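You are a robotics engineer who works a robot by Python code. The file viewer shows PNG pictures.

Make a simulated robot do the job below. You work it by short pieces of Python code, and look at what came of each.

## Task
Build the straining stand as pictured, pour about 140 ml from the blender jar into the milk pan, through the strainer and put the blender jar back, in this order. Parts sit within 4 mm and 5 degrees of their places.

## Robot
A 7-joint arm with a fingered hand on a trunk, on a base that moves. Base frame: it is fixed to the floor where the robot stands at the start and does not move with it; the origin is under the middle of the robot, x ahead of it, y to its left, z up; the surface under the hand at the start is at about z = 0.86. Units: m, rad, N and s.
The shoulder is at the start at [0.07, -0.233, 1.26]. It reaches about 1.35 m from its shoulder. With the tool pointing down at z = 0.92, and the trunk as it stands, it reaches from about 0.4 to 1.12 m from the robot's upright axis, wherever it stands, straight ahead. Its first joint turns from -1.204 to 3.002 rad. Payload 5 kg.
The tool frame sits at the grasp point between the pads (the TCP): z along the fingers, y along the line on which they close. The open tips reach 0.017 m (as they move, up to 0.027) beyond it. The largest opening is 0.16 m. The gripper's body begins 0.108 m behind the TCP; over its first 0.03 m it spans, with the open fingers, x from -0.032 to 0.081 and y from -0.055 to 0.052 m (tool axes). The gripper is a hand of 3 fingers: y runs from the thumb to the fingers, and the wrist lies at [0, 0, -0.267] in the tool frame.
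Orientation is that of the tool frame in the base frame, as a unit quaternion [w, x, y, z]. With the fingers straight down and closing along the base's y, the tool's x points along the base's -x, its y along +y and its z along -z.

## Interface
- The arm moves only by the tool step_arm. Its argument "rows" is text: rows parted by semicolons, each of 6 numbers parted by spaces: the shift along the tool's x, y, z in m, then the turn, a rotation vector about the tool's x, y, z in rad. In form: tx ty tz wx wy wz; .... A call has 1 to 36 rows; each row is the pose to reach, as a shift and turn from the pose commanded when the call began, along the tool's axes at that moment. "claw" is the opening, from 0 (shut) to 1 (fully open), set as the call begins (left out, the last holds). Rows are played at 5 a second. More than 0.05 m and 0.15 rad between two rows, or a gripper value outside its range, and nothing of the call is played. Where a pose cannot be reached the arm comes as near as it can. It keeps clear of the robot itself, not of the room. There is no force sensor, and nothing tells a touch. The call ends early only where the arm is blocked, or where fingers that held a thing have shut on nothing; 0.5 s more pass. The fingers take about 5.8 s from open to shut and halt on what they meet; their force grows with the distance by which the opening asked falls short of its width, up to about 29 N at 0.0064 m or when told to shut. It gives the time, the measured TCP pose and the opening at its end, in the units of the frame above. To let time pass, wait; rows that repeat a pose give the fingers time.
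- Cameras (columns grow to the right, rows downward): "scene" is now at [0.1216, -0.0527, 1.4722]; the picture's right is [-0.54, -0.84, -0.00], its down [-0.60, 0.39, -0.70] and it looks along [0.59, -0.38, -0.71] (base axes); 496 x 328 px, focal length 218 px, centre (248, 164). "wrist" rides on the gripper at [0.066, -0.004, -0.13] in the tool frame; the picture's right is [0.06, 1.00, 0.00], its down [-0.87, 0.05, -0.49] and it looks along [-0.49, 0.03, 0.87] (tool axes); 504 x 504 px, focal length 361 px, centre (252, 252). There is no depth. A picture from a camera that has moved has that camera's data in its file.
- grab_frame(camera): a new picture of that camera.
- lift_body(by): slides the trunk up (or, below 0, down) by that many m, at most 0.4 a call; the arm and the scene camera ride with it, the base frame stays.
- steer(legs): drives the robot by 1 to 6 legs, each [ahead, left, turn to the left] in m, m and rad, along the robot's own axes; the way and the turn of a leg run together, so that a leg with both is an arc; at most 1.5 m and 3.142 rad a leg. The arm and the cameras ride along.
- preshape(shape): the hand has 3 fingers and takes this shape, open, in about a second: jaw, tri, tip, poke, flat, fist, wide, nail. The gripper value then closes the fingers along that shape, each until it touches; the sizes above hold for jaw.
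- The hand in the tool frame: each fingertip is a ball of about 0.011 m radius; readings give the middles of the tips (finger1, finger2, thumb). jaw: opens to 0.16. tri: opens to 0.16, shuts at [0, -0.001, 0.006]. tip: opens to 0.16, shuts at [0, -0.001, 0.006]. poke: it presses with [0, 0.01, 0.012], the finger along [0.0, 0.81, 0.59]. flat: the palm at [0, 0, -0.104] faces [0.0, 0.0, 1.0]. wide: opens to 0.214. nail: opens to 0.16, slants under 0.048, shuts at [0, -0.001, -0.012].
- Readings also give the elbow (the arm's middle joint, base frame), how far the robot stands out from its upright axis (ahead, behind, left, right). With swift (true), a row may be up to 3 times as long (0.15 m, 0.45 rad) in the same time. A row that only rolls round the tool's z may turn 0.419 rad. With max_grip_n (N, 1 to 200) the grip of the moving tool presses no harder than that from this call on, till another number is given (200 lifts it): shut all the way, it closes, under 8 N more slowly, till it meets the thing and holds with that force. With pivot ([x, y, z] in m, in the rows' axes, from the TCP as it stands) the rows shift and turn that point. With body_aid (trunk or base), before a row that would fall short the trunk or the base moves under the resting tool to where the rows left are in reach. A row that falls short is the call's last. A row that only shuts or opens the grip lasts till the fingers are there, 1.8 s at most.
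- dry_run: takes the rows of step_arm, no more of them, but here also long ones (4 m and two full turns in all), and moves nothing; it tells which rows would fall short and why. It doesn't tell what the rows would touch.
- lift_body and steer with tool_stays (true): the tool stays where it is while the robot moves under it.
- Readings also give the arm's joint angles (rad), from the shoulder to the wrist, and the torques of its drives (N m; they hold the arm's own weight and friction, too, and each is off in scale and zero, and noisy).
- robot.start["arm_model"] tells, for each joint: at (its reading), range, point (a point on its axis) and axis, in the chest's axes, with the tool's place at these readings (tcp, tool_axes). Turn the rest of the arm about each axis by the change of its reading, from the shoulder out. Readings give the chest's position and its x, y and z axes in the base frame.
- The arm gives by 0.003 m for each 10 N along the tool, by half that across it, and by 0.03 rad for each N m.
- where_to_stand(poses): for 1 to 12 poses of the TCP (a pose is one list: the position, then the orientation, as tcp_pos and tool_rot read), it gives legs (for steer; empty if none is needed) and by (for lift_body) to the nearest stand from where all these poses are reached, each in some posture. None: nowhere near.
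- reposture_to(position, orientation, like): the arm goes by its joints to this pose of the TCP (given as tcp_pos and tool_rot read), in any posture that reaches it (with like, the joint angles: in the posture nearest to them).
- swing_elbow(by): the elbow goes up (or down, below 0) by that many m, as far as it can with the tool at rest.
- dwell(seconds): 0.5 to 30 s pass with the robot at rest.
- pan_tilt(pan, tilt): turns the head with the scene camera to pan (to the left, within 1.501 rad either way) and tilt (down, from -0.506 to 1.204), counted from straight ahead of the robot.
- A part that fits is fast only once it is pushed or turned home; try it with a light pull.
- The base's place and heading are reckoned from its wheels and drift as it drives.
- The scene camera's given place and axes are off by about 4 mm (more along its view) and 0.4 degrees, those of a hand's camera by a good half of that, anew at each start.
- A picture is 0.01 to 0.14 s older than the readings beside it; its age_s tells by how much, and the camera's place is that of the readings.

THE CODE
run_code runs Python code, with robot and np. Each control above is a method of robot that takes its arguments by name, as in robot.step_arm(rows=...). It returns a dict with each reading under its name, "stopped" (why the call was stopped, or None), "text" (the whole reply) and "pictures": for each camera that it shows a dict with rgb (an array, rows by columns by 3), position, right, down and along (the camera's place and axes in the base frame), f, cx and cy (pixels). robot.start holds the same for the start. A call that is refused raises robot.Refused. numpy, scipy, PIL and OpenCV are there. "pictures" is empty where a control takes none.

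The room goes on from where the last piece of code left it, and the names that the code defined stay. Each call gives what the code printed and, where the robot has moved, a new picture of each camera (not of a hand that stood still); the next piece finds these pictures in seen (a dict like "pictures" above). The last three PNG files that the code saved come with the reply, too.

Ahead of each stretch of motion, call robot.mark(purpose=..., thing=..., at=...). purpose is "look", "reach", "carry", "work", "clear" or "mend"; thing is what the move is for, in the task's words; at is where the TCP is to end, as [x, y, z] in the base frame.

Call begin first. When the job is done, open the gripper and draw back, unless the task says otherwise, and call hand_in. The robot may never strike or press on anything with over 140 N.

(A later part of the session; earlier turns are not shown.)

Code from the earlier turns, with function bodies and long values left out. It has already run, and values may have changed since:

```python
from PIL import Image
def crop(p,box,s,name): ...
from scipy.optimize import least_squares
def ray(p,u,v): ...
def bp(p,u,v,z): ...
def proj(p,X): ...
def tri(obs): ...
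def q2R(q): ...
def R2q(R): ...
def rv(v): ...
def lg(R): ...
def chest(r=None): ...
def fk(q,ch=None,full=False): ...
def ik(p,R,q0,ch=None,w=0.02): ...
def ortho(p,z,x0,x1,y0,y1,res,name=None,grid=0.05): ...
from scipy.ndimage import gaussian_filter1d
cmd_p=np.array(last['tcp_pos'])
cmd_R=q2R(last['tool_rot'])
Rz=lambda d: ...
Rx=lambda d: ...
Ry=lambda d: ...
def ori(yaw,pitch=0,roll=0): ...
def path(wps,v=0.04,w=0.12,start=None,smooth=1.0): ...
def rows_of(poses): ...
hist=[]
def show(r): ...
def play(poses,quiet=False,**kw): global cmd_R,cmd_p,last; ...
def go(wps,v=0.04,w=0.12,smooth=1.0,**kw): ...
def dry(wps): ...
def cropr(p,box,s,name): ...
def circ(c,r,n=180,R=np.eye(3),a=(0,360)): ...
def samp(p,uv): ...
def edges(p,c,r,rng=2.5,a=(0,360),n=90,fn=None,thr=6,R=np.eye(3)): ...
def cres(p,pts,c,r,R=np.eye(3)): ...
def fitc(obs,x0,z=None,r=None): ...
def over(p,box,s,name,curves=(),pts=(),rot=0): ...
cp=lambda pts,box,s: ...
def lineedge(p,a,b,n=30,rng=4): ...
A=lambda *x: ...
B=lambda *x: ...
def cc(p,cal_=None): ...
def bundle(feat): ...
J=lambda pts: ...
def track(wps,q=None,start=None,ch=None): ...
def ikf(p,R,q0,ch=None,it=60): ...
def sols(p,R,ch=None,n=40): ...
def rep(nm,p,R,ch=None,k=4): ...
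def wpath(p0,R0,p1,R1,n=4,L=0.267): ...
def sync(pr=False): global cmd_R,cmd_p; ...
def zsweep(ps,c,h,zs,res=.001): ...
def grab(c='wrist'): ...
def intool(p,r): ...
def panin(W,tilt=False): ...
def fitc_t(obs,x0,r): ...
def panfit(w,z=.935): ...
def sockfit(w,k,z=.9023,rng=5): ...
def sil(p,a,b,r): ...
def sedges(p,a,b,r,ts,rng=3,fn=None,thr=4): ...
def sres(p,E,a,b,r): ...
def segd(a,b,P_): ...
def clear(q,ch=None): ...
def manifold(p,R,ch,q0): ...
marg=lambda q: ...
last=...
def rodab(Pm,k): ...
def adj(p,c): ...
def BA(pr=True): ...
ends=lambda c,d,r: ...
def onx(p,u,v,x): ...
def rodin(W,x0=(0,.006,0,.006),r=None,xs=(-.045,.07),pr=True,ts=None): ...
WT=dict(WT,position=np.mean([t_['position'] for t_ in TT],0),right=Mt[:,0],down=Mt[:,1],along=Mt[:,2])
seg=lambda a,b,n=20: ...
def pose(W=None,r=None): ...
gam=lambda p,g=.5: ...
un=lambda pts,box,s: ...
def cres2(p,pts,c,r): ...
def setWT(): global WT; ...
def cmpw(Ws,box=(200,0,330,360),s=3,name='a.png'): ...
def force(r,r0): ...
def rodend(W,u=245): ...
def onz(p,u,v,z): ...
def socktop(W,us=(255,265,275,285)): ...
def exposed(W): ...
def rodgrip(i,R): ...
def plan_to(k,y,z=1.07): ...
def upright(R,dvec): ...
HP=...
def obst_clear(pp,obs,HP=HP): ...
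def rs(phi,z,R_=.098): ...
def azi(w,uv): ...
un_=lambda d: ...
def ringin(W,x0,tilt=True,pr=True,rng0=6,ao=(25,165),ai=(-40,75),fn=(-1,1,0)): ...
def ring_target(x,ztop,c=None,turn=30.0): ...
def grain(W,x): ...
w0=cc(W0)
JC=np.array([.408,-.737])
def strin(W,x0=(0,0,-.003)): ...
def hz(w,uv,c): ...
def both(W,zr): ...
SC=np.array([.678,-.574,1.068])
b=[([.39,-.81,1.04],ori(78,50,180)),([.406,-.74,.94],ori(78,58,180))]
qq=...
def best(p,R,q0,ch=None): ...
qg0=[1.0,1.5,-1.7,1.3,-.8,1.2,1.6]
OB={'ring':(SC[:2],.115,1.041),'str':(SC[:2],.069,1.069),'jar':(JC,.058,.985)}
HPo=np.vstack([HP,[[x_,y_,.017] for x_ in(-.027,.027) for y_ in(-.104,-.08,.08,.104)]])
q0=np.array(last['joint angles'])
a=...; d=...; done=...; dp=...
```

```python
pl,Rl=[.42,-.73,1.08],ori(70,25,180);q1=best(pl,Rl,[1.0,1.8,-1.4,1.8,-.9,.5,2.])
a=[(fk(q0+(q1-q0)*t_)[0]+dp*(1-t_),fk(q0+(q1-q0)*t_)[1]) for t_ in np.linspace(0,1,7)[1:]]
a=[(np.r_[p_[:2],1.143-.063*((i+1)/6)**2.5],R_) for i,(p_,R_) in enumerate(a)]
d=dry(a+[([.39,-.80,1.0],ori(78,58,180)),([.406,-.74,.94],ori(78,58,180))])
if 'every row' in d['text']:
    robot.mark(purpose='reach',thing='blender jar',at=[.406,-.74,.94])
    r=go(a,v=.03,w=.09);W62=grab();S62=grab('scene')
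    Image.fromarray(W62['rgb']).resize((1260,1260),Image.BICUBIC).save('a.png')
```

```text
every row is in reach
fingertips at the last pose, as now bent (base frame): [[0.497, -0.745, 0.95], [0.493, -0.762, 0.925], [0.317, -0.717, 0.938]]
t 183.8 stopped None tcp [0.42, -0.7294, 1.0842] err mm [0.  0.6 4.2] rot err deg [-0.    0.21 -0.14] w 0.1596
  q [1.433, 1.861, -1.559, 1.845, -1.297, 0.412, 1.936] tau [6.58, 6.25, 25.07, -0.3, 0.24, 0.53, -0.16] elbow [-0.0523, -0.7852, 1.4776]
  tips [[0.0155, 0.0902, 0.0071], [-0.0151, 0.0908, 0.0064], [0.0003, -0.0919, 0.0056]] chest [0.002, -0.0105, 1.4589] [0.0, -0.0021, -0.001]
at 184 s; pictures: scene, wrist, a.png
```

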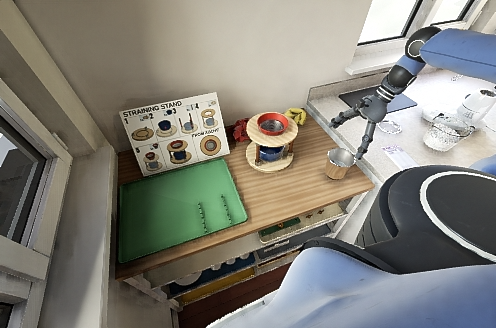

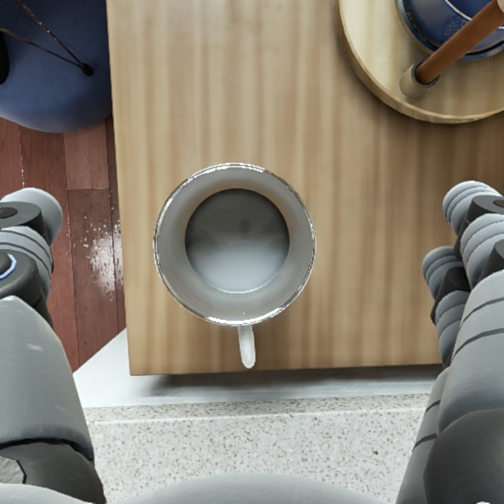

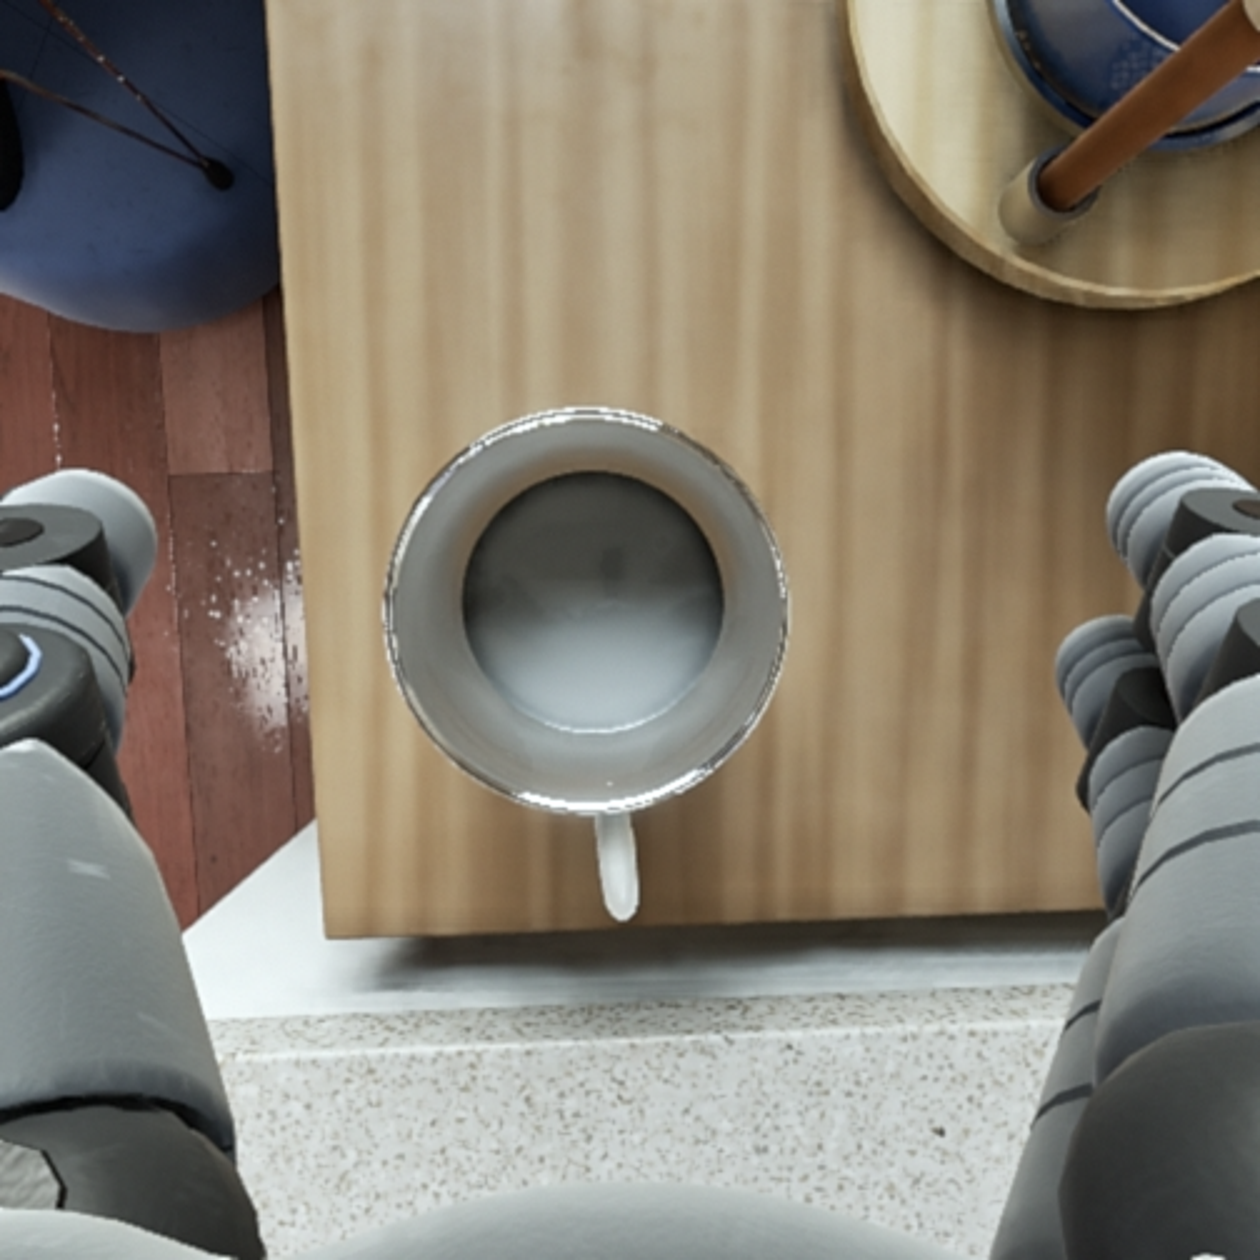

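```python
w62=cc(W62);K=lambda pts:np.array(pts,float)/2.5
rim0=J([(298,230),(380,10),(375,480),(520,620),(660,658),(830,595),(930,450),(953,310),(900,140),(805,5)]);liq0=J([(460,260),(520,110),(670,35),(840,130),(922,330),(860,490),(710,558),(530,460)])
xr_=fitc([(w0,rim0),(w62,K([(383,610),(588,405),(790,610),(588,815)]))],[.406,-.737,.98,.057])[0]
xl=fitc([(w0,liq0),(w62,K([(462,600),(593,470),(724,602),(593,735)]))],[.406,-.737,.91,.047])[0];print(xr_,xl)
for k in range(2):
    xr_,e,n=fitc([(w,edges(w,xr_[:3],xr_[3],1.2)) for w in(w0,w62)],xr_);xl,e2,n2=fitc([(w,edges(w,xl[:3],xl[3],2,a=(-30,180))) for w in(w0,w62)]+[(w62,K([(593,735)]*8)),(w0,J([(460,260)]*8))],xl)
print(xr_,e,n,xl,e2,n2)
print('handle tip',tri([(w0,88.6,26),(w62,248.7,368.5)]),'root',tri([(w0,119.6,34.5),(w62,245.3,327)]))
ca,cb=K((230,1056)),K((1070,1030))
for z in(.88,.9,.92,.94):print(z,bp(w62,*ca,z),bp(w62,*cb,z),bp(w0,42,150,z),bp(w0,55,20,z))
over(w62,(140,150,330,380),5,'a.png',[circ(xr_[:3],xr_[3],60),circ(xl[:3],xl[3],60)])
over(w0,(70,0,250,130),6,'b.png',[circ(xr_[:3],xr_[3],60),circ(xl[:3],xl[3],60)])
crop(gam(W62,.7),(330,0,504,135),7,'c.png')
```

```text
[ 0.4065 -0.7368  0.98    0.0571] [ 0.4067 -0.7377  0.9042  0.0475]
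[ 0.4068 -0.7368  0.9791  0.0565] 0.41 160 [ 0.4066 -0.7378  0.8998  0.0483] 0.28 196
handle tip (array([ 0.3871, -0.8375,  0.9459]), [[-0.2, 0.1], [-0.1, -0.3]]) root (array([ 0.3931, -0.8083,  0.9309]), [[0.2, 0.2], [-0.1, 0.3]])
0.88 [ 0.2134 -0.8708  0.88  ] [ 0.5423 -0.962   0.88  ] [ 0.5472 -0.9565  0.88  ] [ 0.3818 -0.9039  0.88  ]
0.9 [ 0.225  -0.8625  0.9   ] [ 0.5352 -0.9484  0.9   ] [ 0.5416 -0.9452  0.9   ] [ 0.3824 -0.8946  0.9   ]
0.92 [ 0.2366 -0.8541  0.92  ] [ 0.5281 -0.9349  0.92  ] [ 0.5361 -0.934   0.92  ] [ 0.383  -0.8854  0.92  ]
0.94 [ 0.2483 -0.8458  0.94  ] [ 0.5211 -0.9214  0.94  ] [ 0.5305 -0.9227  0.94  ] [ 0.3836 -0.8761  0.94  ]
at 184 s; pictures: a.png, b.png, c.png
```

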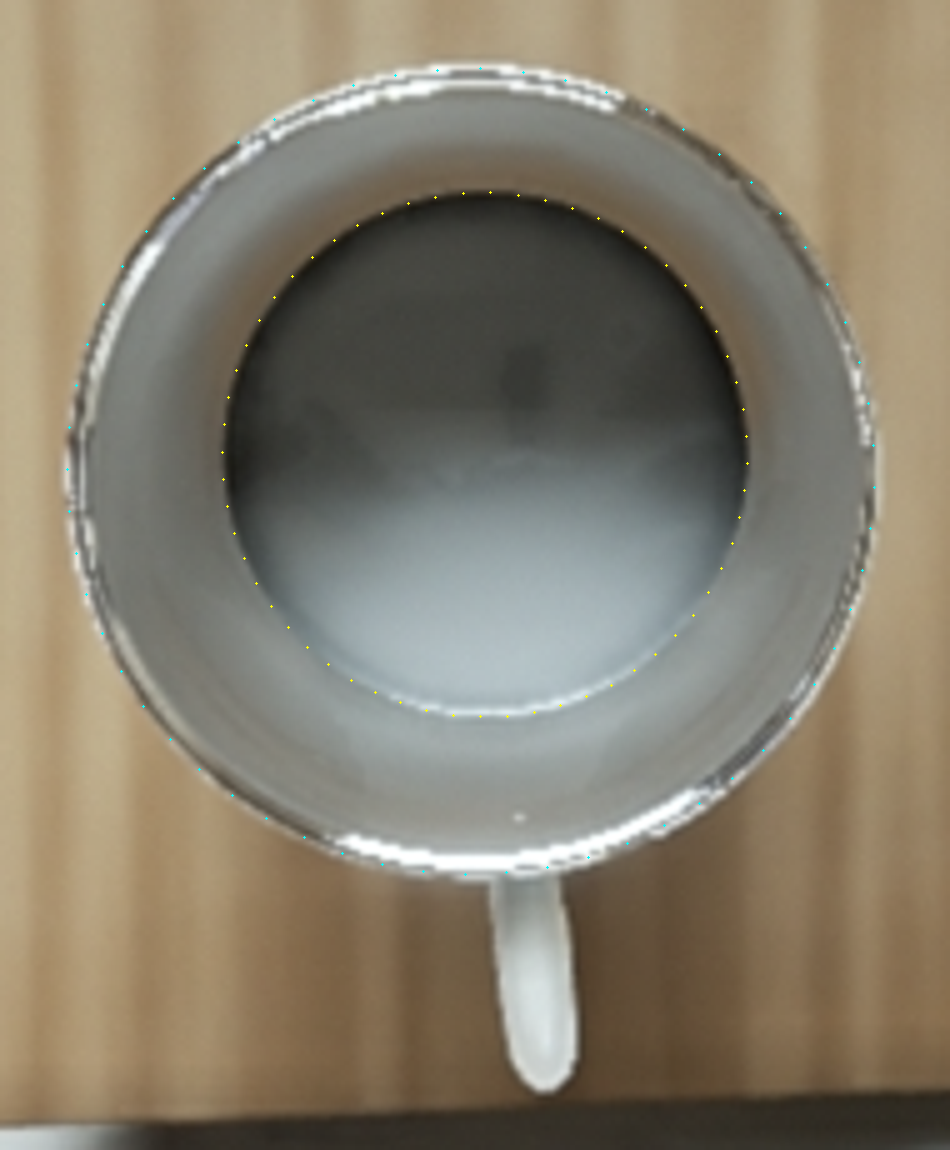

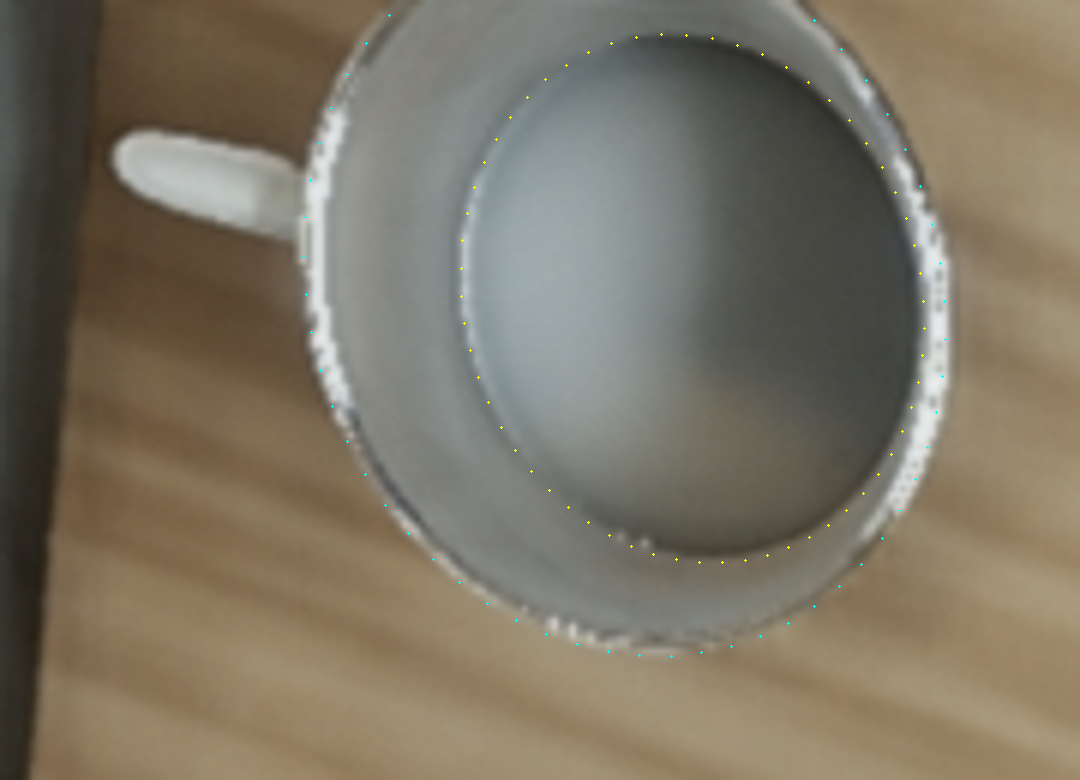

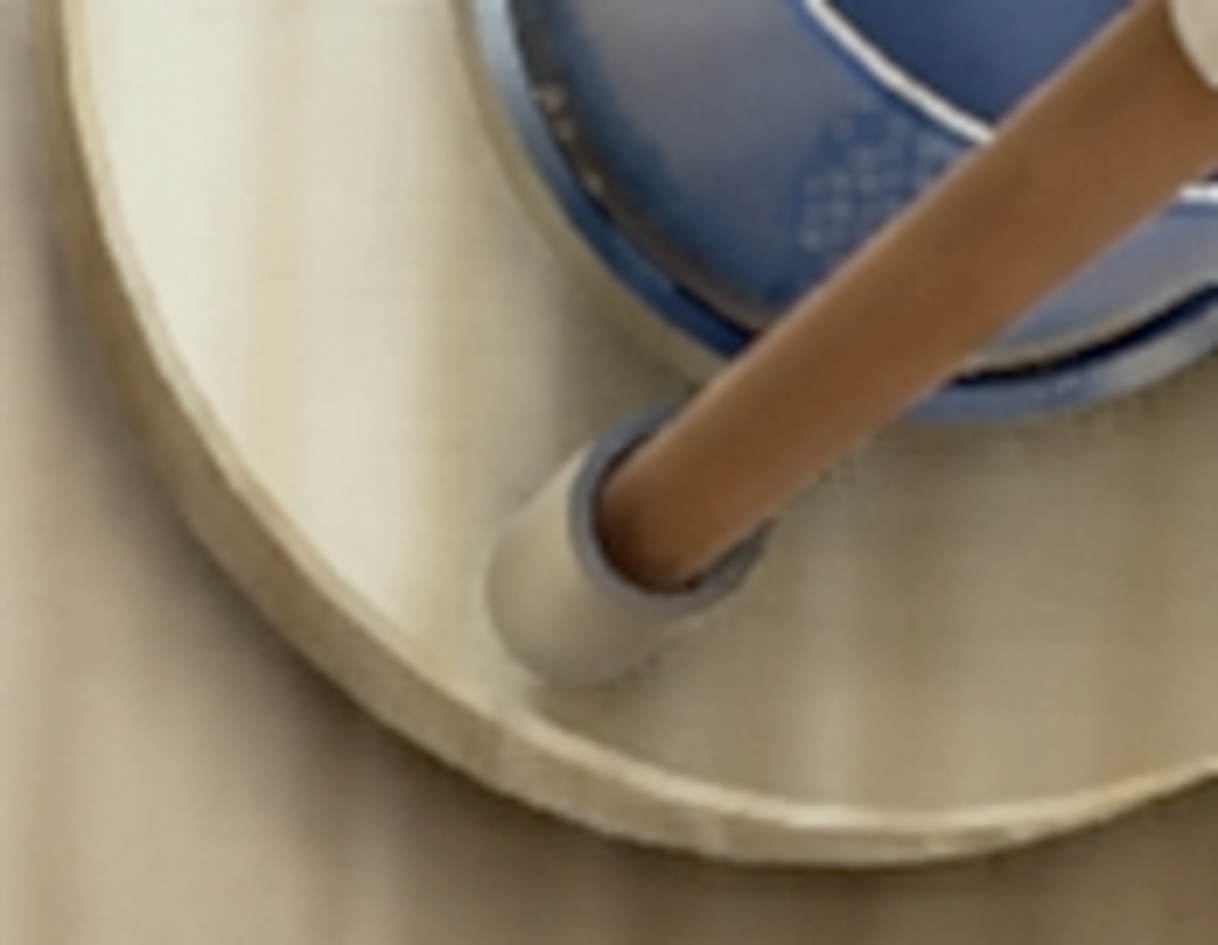

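```python
JC=np.array([.4066,-.737]);RJ=ori(79,62,180)
gj=np.r_[JC,.932]-RJ@[0,-.001,.0055];pre=gj-RJ[:,2]*.075+[0,0,.02]
a=[([.40,-.775,1.04],ori(76,48,180)),(pre,RJ)]
d=dry(a+[(gj,RJ),(gj+[0,0,.1],RJ)])
if 'every row' in d['text']:
    r=go(a,v=.02,w=.07);W63=grab();w63=cc(W63);S63=grab('scene')
    over(w63,(0,0,504,504),2,'a.png',[circ([*JC,.98],.057,90),circ([*JC,.904],.0475,90)])
```

```text
every row is in reach
fingertips at the last pose, as now bent (base frame): [[0.497, -0.746, 1.045], [0.495, -0.761, 1.019], [0.317, -0.72, 1.033]]
t 191.6 stopped None tcp [0.3949, -0.8083, 0.9925] err mm [ 0.9 -1.3  2.7] rot err deg [ 0.11  0.14 -0.27] w 0.1596
  q [-0.134, 1.712, -0.829, 1.272, -0.408, 1.454, 1.829] tau [11.5, 57.31, 14.38, -8.25, 0.27, 1.25, -0.21] elbow [0.1036, -0.7931, 1.5114]
  tips [[0.0155, 0.0902, 0.0071], [-0.0151, 0.0908, 0.0064], [0.0003, -0.0919, 0.0056]] chest [0.0031, -0.0106, 1.4598] [0.0, -0.0021, -0.001]
at 192 s; pictures: scene, wrist, a.png
```

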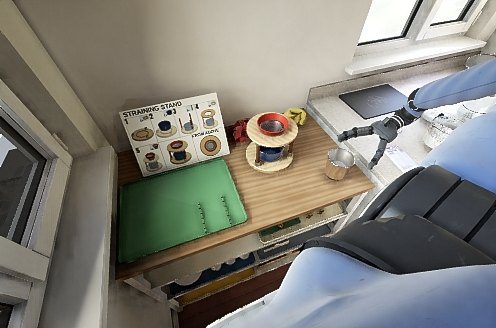

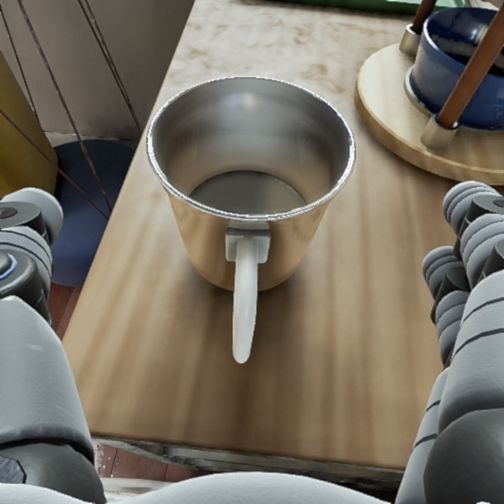

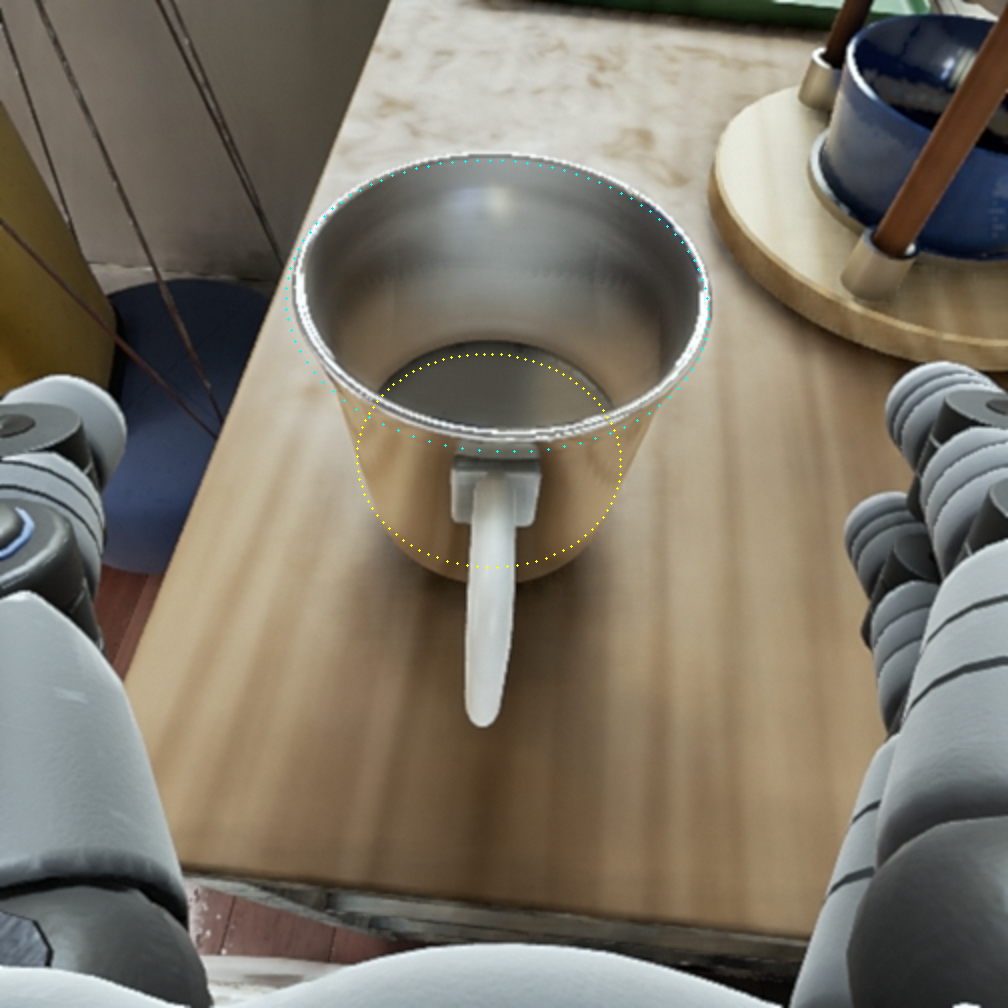

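```python
H2=lambda pts:np.array(pts,float)/2
rim63=H2([(292,285),(490,152),(714,300),(500,442),(360,402),(650,400),(350,195),(650,205)])
print(fitc([(w0,rim0),(w62,K([(383,610),(588,405),(790,610),(588,815)])),(w63,rim63)],[*JC,.98,.057]));x63=fitc([(w63,rim63)],[*JC,.98,.057],r=.057);print(x63);x63=x63[0]
ht,e=tri([(w0,88.6,26),(w62,248.7,368.5),(w63,241.5,364)]);print('handle tip',ht,e,'in tool at grasp',RJ.T@(ht-gj))
for z in(.90,.92,.94,.96):print(z,[round(np.linalg.norm(bp(w,*uv,z)[:2]-JC),4) for w,uv in((w62,(248.7,368.5)),(w63,(241.5,364)))])
c=x63[:2]
over(gam(w63,.8),(130,60,380,380),4,'a.png',[circ(x63[:3],.057,90),circ([*c,x63[2]-.075],.0475,90),circ([*c,.862],.048,90),circ([*c,.932],.0535,90)])
s63=cc(S63);over(s63,(315,135,375,195),16,'b.png',[circ([*JC,.98],.057,30)],pts=[proj(s63,ht)])
```

```text
(array([ 0.407 , -0.7364,  0.9821,  0.0565]), 0.68, 22)
(array([ 0.408 , -0.7343,  0.9799,  0.057 ]), 0.88, 8)
handle tip [ 0.3867 -0.8424  0.9335] [[-0.4, -0.1], [0.9, -0.5], [-1.4, -0.2]] in tool at grasp [-0.0491 -0.0004 -0.0899]
0.9 [np.float64(0.1214), np.float64(0.0983)]
0.92 [np.float64(0.1132), np.float64(0.1037)]
0.94 [np.float64(0.105), np.float64(0.1092)]
0.96 [np.float64(0.0968), np.float64(0.1146)]
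at 192 s; pictures: a.png, b.png
```

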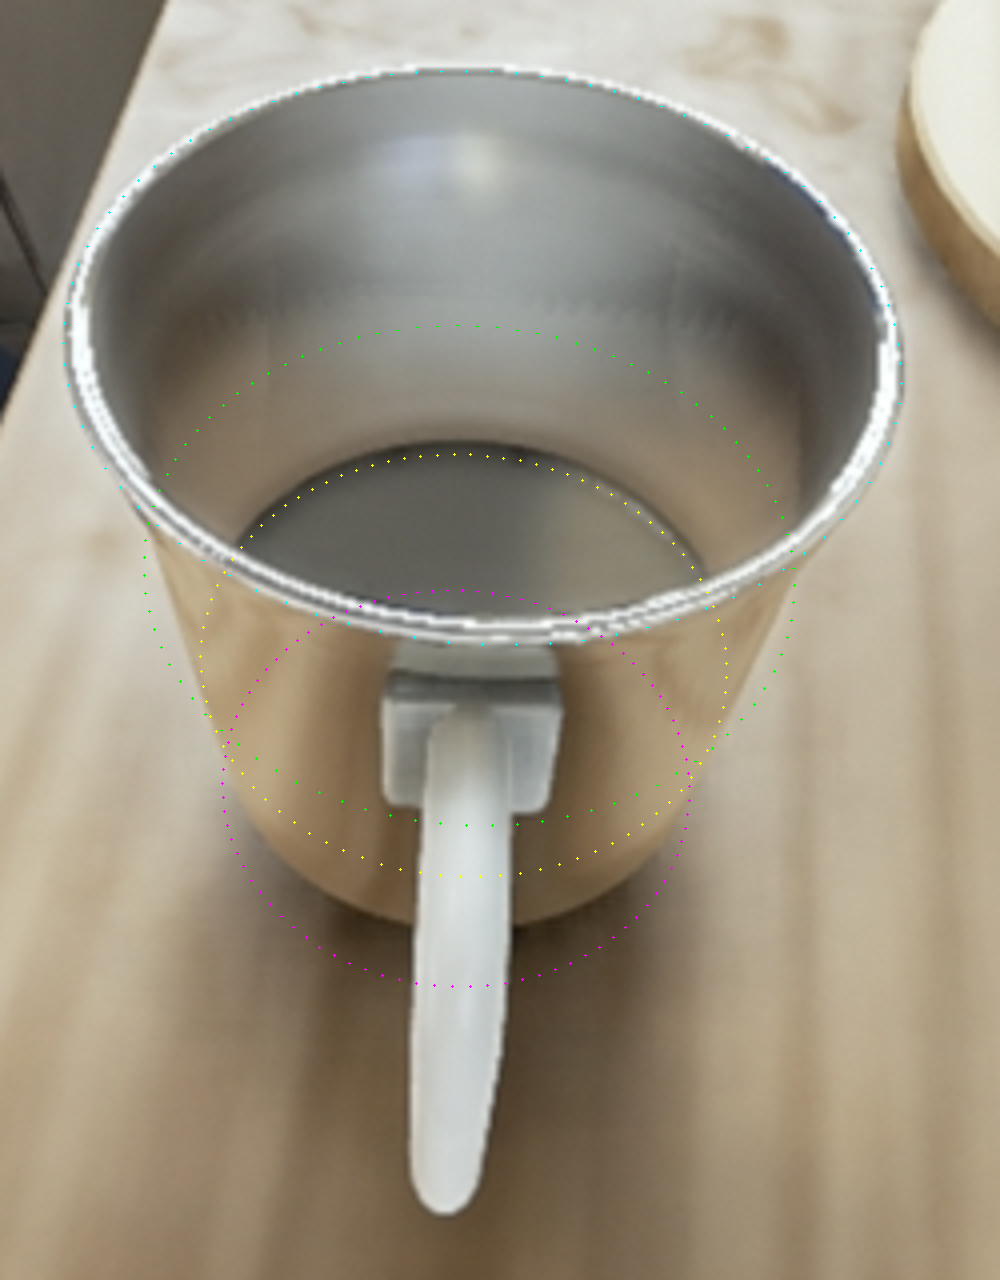

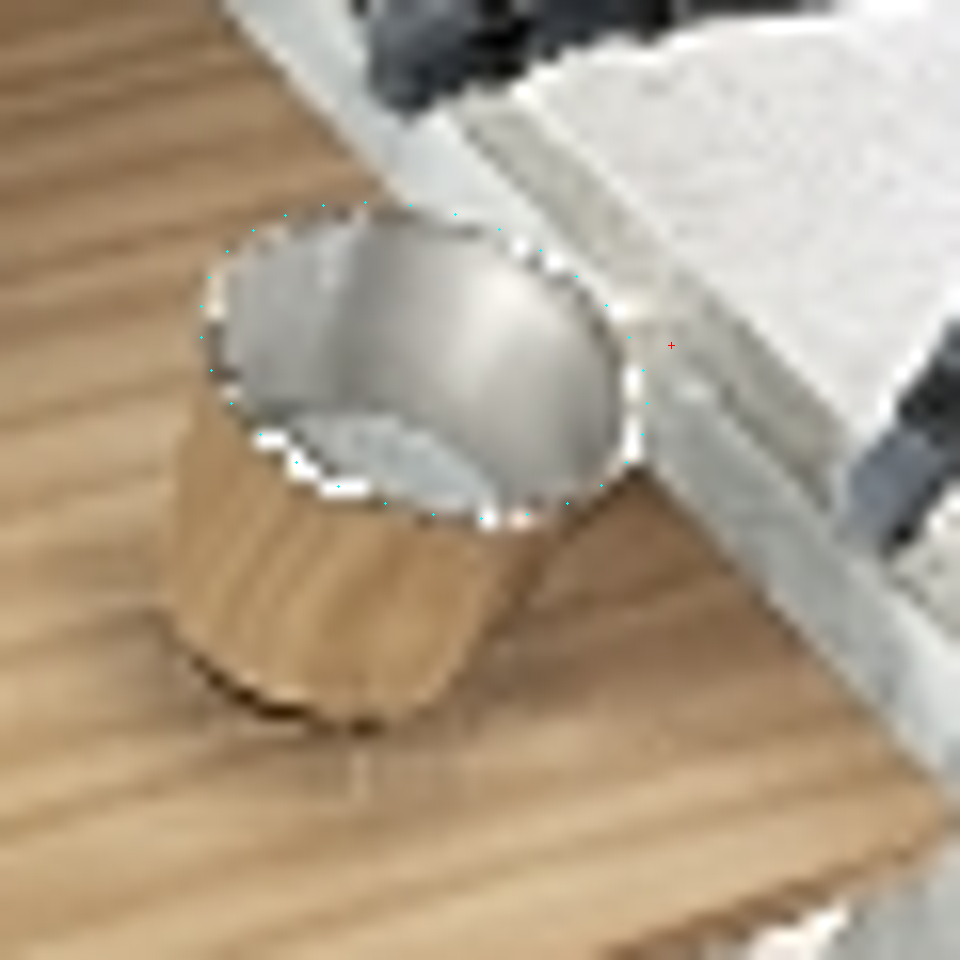

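```python
p_,R_=pose(W63);Mw=np.stack([w63['right'],w63['down'],w63['along']],1)@np.stack([WT['right'],WT['down'],WT['along']],1).T
jt=WT['position']+Mw.T@(x63[:3]-w63['position']);jw=cmd_p+R_@jt;print('jar rim in command frame',jw,p_-cmd_p)
jw=.7*jw+.3*np.array([.407,-.7364,.981])
gj=jw-[0,0,.049]-RJ@[0,-.001,.0055]
r=go([(gj-RJ[:,2]*.03+[0,0,.003],RJ),(gj,RJ,.008)],v=.013,claw=.85)
W64=grab();p64,R64=pose(W64)
def jarin(W,c0,Rj0,pts=None,pr=True,rngs=(5,3,2),a=(0,360)):
    "rim centre and jar axes in the tool frame"
    p=dict(WT,rgb=W['rgb']);c=np.array(c0,float);Rj=Rj0.copy()
    for k,g_ in enumerate(rngs):
        uv=proj(p,circ(c,.0558,120,Rj,a));nr=uv-proj(p,circ(c,.05,120,Rj,a));nr/=np.linalg.norm(nr,axis=1)[:,None]
        s=np.arange(-g_-2,g_+2,.2);V=samp(p,uv[:,None]+s[None,:,None]*nr[:,None]).mean(-1)
        En=gaussian_filter1d(gaussian_filter1d(V,3,axis=1,order=2)**2,8,axis=1);E=uv+s[En.argmax(1)][:,None]*nr
        E=E[(E.min(1)>3)&(E.max(1)<500)]
        if pts is not None and k==0:E=np.array(pts,float)
        f=lambda y:cres(p,E,c+y[:3]-1,.0558,Rj@rv([y[3]-1,y[4]-1,0]))
        s_=least_squares(f,np.ones(5),loss='soft_l1',f_scale=.7,x_scale=[1e-3]*3+[1e-2]*2,diff_step=1e-4);y=s_.x-1;c=c+y[:3];Rj=Rj@rv([y[3],y[4],0])
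    if pr:print('rim in tool',(c*1e3).round(1),'turn',np.degrees(lg(Rj@Rj0.T)).round(1),np.median(abs(s_.fun)).round(2),len(E))
    return c,Rj
Rj0=R64.T@Rz(79);c0=R64.T@(np.array([.407,-.7364,.981])-p64);print(c0)
c64,Rj64=jarin(W64,c0,Rj0,rngs=(8,4,2));print('grip centre in tool',c64-Rj0[:,2]*.049)
over(gam(dict(WT,rgb=W64['rgb']),.8),(0,0,504,504),2,'a.png',[circ(c64,.0558,90,Rj64),circ(c64-Rj0[:,2]*.073,.047,90,Rj0)])
```

```text
jar rim in command frame [ 0.4076 -0.735   0.9788] [ 0.0007 -0.0003  0.0019]
t 194.7 stopped None tcp [0.4091, -0.7419, 0.9343] err mm [ 1.6 -1.5  1.2] rot err deg [ 0.1   0.05 -0.13] w 0.1366
  q [-0.154, 1.66, -0.813, 1.377, -0.297, 1.307, 1.93] tau [11.2, 54.91, 15.34, -5.28, 0.35, 1.16, -0.28] elbow [0.0979, -0.7916, 1.4763]
  tips [[0.0153, 0.0772, 0.0061], [-0.0141, 0.0791, 0.0056], [0.0001, -0.0799, 0.0045]] chest [0.0026, -0.0115, 1.4595] [0.0, -0.0021, -0.001]
[ 0.0429 -0.0023 -0.0178]
rim in tool [ 45.4  -1.2 -18.6] turn [-0.  -0.5 -0. ] 0.48 120
grip centre in tool [ 0.0021 -0.0011  0.0043]
at 195 s; pictures: scene, wrist, a.png
```

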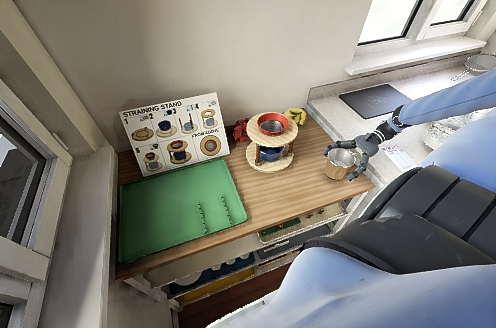

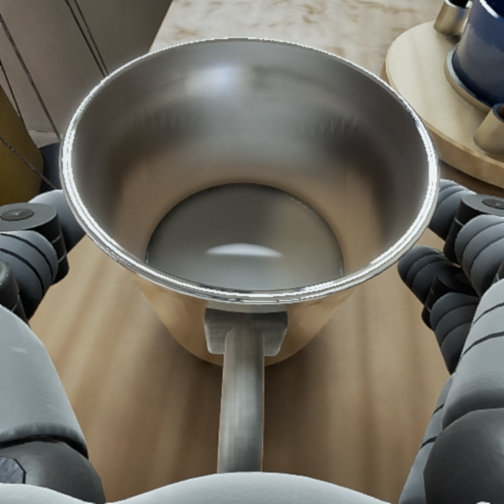

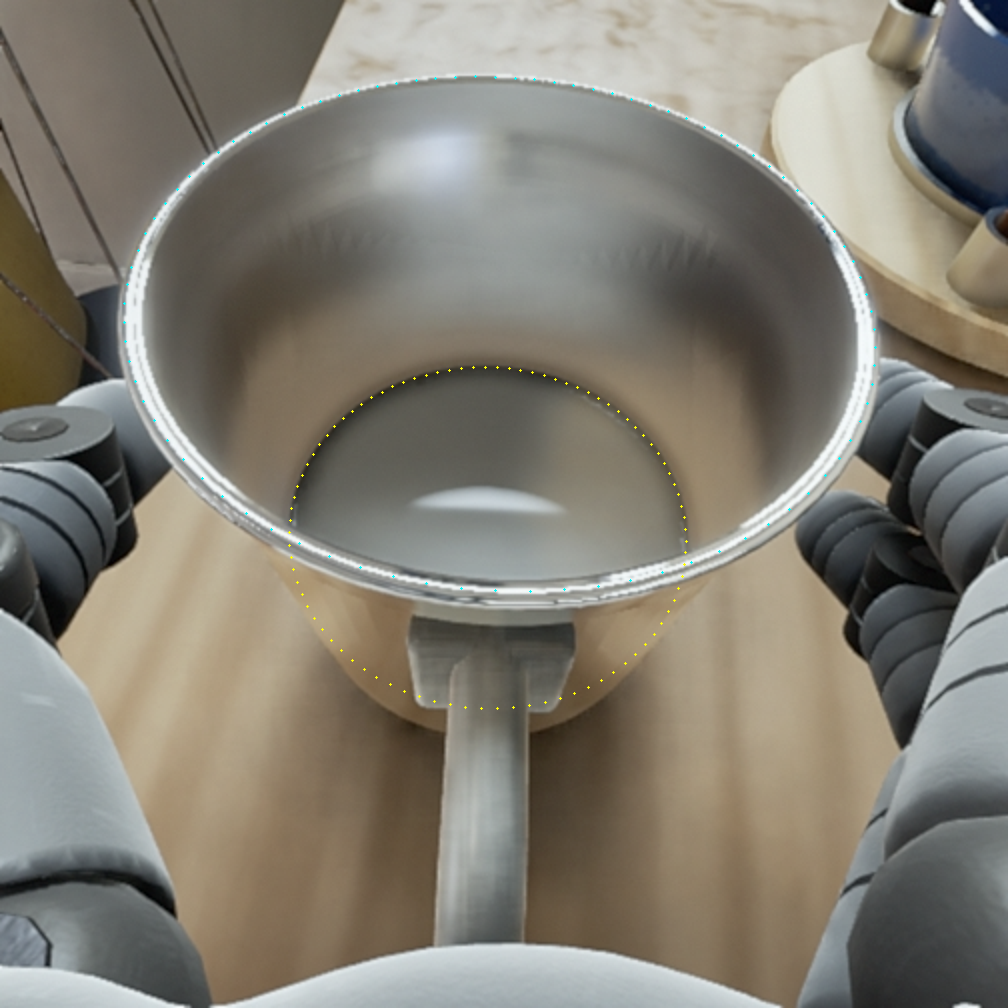

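```python
rfree=last;jar_home=(cmd_p.copy(),cmd_R.copy())
r=play([(cmd_p,cmd_R)],claw=0.59,max_grip_n=14)
W65=grab();c65,Rj65=jarin(W65,c64,Rj64);p65,R65=pose(W65)
```

```text
t 196.4 stopped None tcp [0.4091, -0.7418, 0.934] err mm [ 1.6 -1.4  0.9] rot err deg [ 0.04  0.13 -0.1 ] w 0.0935
  q [-0.152, 1.66, -0.815, 1.375, -0.297, 1.307, 1.932] tau [11.4, 54.77, 15.02, -5.88, 0.38, 1.22, -0.32] elbow [0.0979, -0.7916, 1.4763]
  tips [[0.0151, 0.0575, 0.0074], [-0.0147, 0.055, 0.0056], [-0.0003, -0.0604, 0.0058]] chest [0.0027, -0.0115, 1.4595] [0.0, -0.0021, -0.001]
rim in tool [ 45.3  -1.2 -18.5] turn [0. 0. 0.] 0.57 120
at 196 s; pictures: scene, wrist
```

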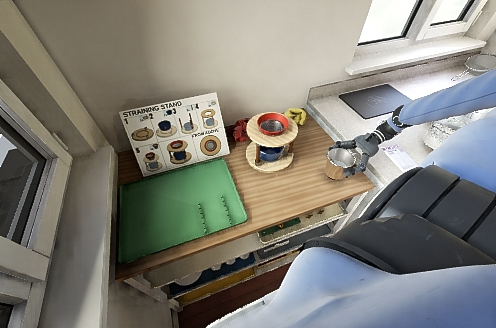

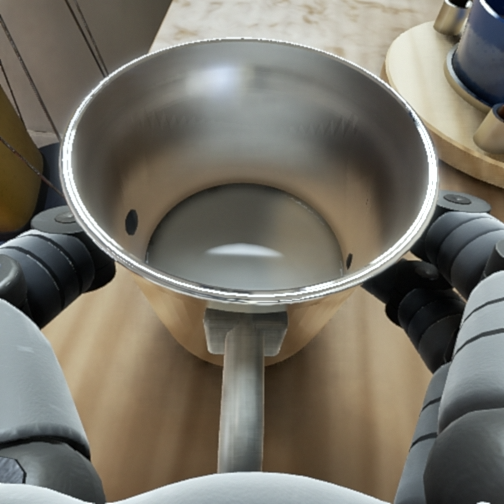

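```python
rfree=last
robot.mark(purpose='carry',thing='blender jar',at=[.72,-.61,1.14])
r=go([(cmd_p+[0,0,.018],RJ,.005)])
W66=grab();c66,Rj66=jarin(W66,c65,Rj65,rngs=(8,4,2));print(force(r,rfree))
cmpw([W65,W66],box=(50,20,460,380),s=2)
```

```text
t 198.3 stopped None tcp [0.4079, -0.7395, 0.9528] err mm [0.4 0.9 1.7] rot err deg [ 0.04  0.13 -0.1 ] w 0.0952
  q [-0.051, 1.691, -0.923, 1.41, -0.239, 1.307, 1.984] tau [11.94, 57.04, 17.04, -5.91, 0.6, 1.76, -0.29] elbow [0.0947, -0.7937, 1.4953]
  tips [[0.0155, 0.0583, 0.0062], [-0.0144, 0.0563, 0.0056], [-0.0008, -0.0622, 0.0044]] chest [0.0029, -0.0119, 1.4595] [0.0, -0.0021, -0.001]
rim in tool [ 43.4  -1.  -15. ] turn [1.  1.3 1.9] 2.82 120
[-0.4  0.5 -3. ]
at 198 s; pictures: scene, wrist, a.png
```

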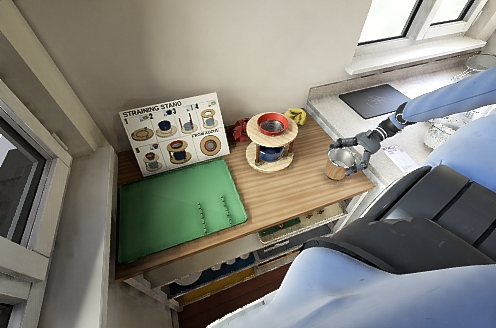

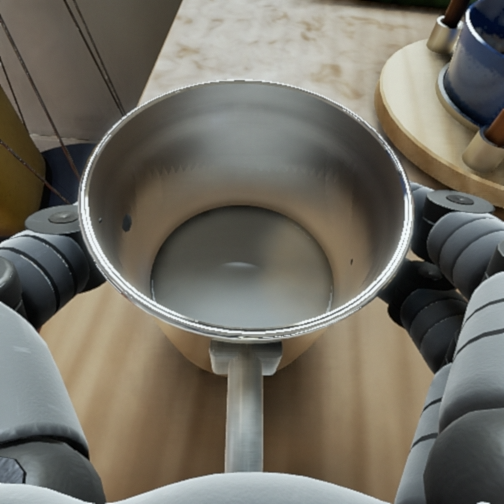

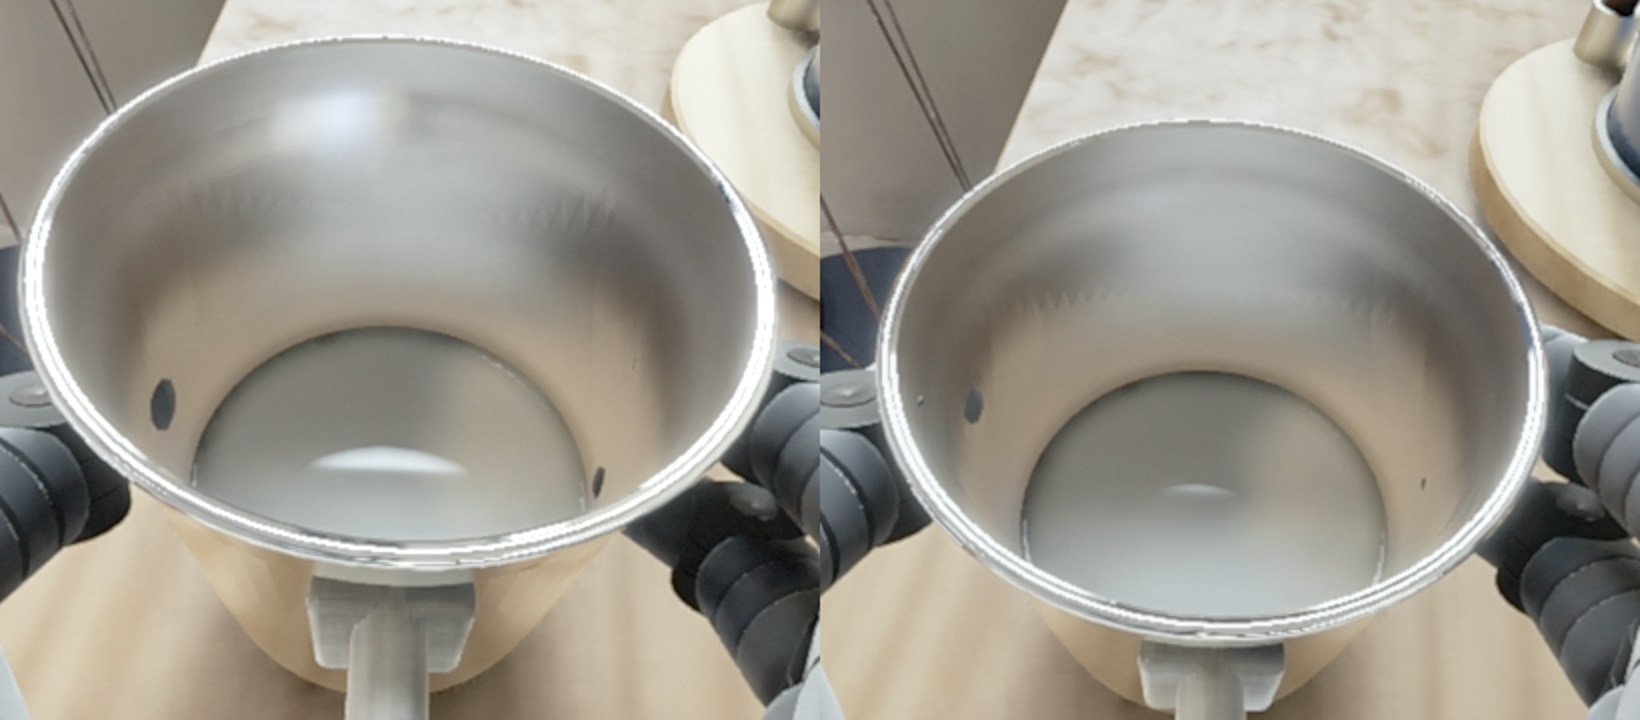

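```python
c66,Rj66=jarin(W66,c65-Rj65[:,2]*.016,Rj65,pts=[(82,205),(243,82),(411,215),(243,334),(130,296),(365,302),(130,117),(360,124)],rngs=(8,4,2,2))
p66,R66=pose(W66);print('rim before',p65+R65@c65,'now',p66+R66@c66,'slip',R66@(c66-c65),'hand',p66-p65)
for W in(W65,W66):
    w=cc(W);Mw=np.stack([w['right'],w['down'],w['along']],1)@np.stack([WT['right'],WT['down'],WT['along']],1).T
    print(w['position'])
for h in hist[-3:]:print(h['joint torques'],h['joint angles'])
q=np.array(last['joint angles']);pp,RR,pts,ax=fk(q,None,True);print('lever',np.cross(ax,pp-pts)[:,2])
ims=[ortho(gam(cc(W),.6),.862,.33,.49,-.83,-.70,.0003,grid=0) for W in(W65,W66)];Image.fromarray(np.hstack(ims)).save('a.png')
print(last['text'])
```

```text
rim in tool [ 29.   -1.6 -11.4] turn [-0.   1.2 -0.1] 0.52 120
rim before [ 0.4082 -0.7361  0.9831] now [ 0.407  -0.7357  0.9834] slip [-0.0007 -0.0013 -0.0177] hand [-0.0005  0.0017  0.018 ]
[ 0.3882 -0.8245  1.0575]
[ 0.3883 -0.8234  1.0748]
[11.2, 54.91, 15.34, -5.28, 0.35, 1.16, -0.28] [-0.154, 1.66, -0.813, 1.377, -0.297, 1.307, 1.93]
[11.4, 54.77, 15.02, -5.88, 0.38, 1.22, -0.32] [-0.152, 1.66, -0.815, 1.375, -0.297, 1.307, 1.932]
[11.94, 57.04, 17.04, -5.91, 0.6, 1.76, -0.29] [-0.051, 1.691, -0.923, 1.41, -0.239, 1.307, 1.984]
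lever [ 0.3353  0.4982  0.3299  0.0295  0.058   0.2149 -0.    ]
clock: 198.3
tcp_pos: [0.4079, -0.7395, 0.9528]
tool_rot: [-0.328, 0.662, 0.544, 0.397]
gripper_width: 0.0952
shape: jaw
fingertips: [[0.0155, 0.0583, 0.0062], [-0.0144, 0.0563, 0.0056], [-0.0008, -0.0622, 0.0044]]
joint angles: [-0.051, 1.691, -0.923, 1.41, -0.239, 1.307, 1.984]
joint torques: [11.94, 57.04, 17.04, -5.91, 0.6, 1.76, -0.29]
elbow: [0.0947, -0.7937, 1.4953]
joints allow a turn about the tool's z of: [1.396, -5.934]
trunk travel left (down, up): [-0.85, 0.09]
robot x, y, heading: [0.0, -0.0021, -0.001]
stands out: [0.489, 0.28, 0.28, 1.024]
chest position: [0.0029, -0.0119, 1.4595]
chest axes: [[1.0, 0.0, -0.0019], [0.0, 1.0, 0.0076], [0.0019, -0.0076, 1.0]]
head pan, tilt: [-0.62, 0.85]
at 198 s; pictures: a.png
```

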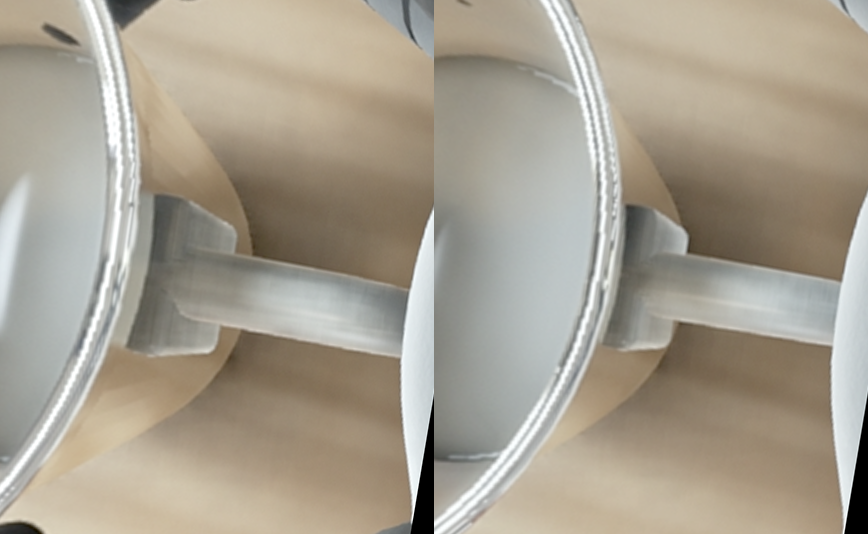

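```python
robot.mark(purpose='mend',thing='blender jar',at=list(map(float,jar_home[0])))
r=go([(jar_home[0]+[0,-.001,-.002],RJ,.008)],claw=0.64)
W67=grab();c67,Rj67=jarin(W67,c65+Rj65[:,2]*.002,Rj65,rngs=(8,4,2));rfree=last;jar_home=(cmd_p.copy(),cmd_R.copy())
r=play([(cmd_p,cmd_R)],claw=0.535,max_grip_n=14)
W68=grab();c68,Rj68=jarin(W68,c67,Rj67)
cmpw([W65,W68],box=(20,20,490,380),s=2)
```

```text
t 199.6 stopped None tcp [0.4081, -0.7405, 0.9327] err mm [0.6 0.9 1.6] rot err deg [ 0.05  0.21 -0.23] w 0.1023
  q [-0.157, 1.655, -0.805, 1.372, -0.311, 1.307, 1.92] tau [11.98, 55.4, 14.73, -5.07, 0.48, 1.11, -0.24] elbow [0.1022, -0.7959, 1.4762]
  tips [[0.0145, 0.0613, 0.0061], [-0.0146, 0.061, 0.0067], [-0.0001, -0.0642, 0.0056]] chest [0.0027, -0.0115, 1.4595] [0.0, -0.0021, -0.001]
rim in tool [ 47.6  -2.1 -18.1] turn [-0.1  0.  -0.1] 0.43 120
t 200.8 stopped None tcp [0.4083, -0.7405, 0.9326] err mm [0.8 0.9 1.5] rot err deg [ 0.04  0.13 -0.1 ] w 0.091
  q [-0.166, 1.655, -0.796, 1.372, -0.318, 1.307, 1.915] tau [11.75, 54.6, 15.14, -6.47, 0.45, 0.7, -0.26] elbow [0.1022, -0.7959, 1.4762]
  tips [[0.0151, 0.0561, 0.0061], [-0.0153, 0.054, 0.0058], [-0.0001, -0.0601, 0.0049]] chest [0.0025, -0.0112, 1.4595] [0.0, -0.0021, -0.001]
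rim in tool [ 47.4  -2.8 -16.6] turn [-0.3  0.8 -0.6] 0.91 120
at 201 s; pictures: scene, wrist, a.png
```

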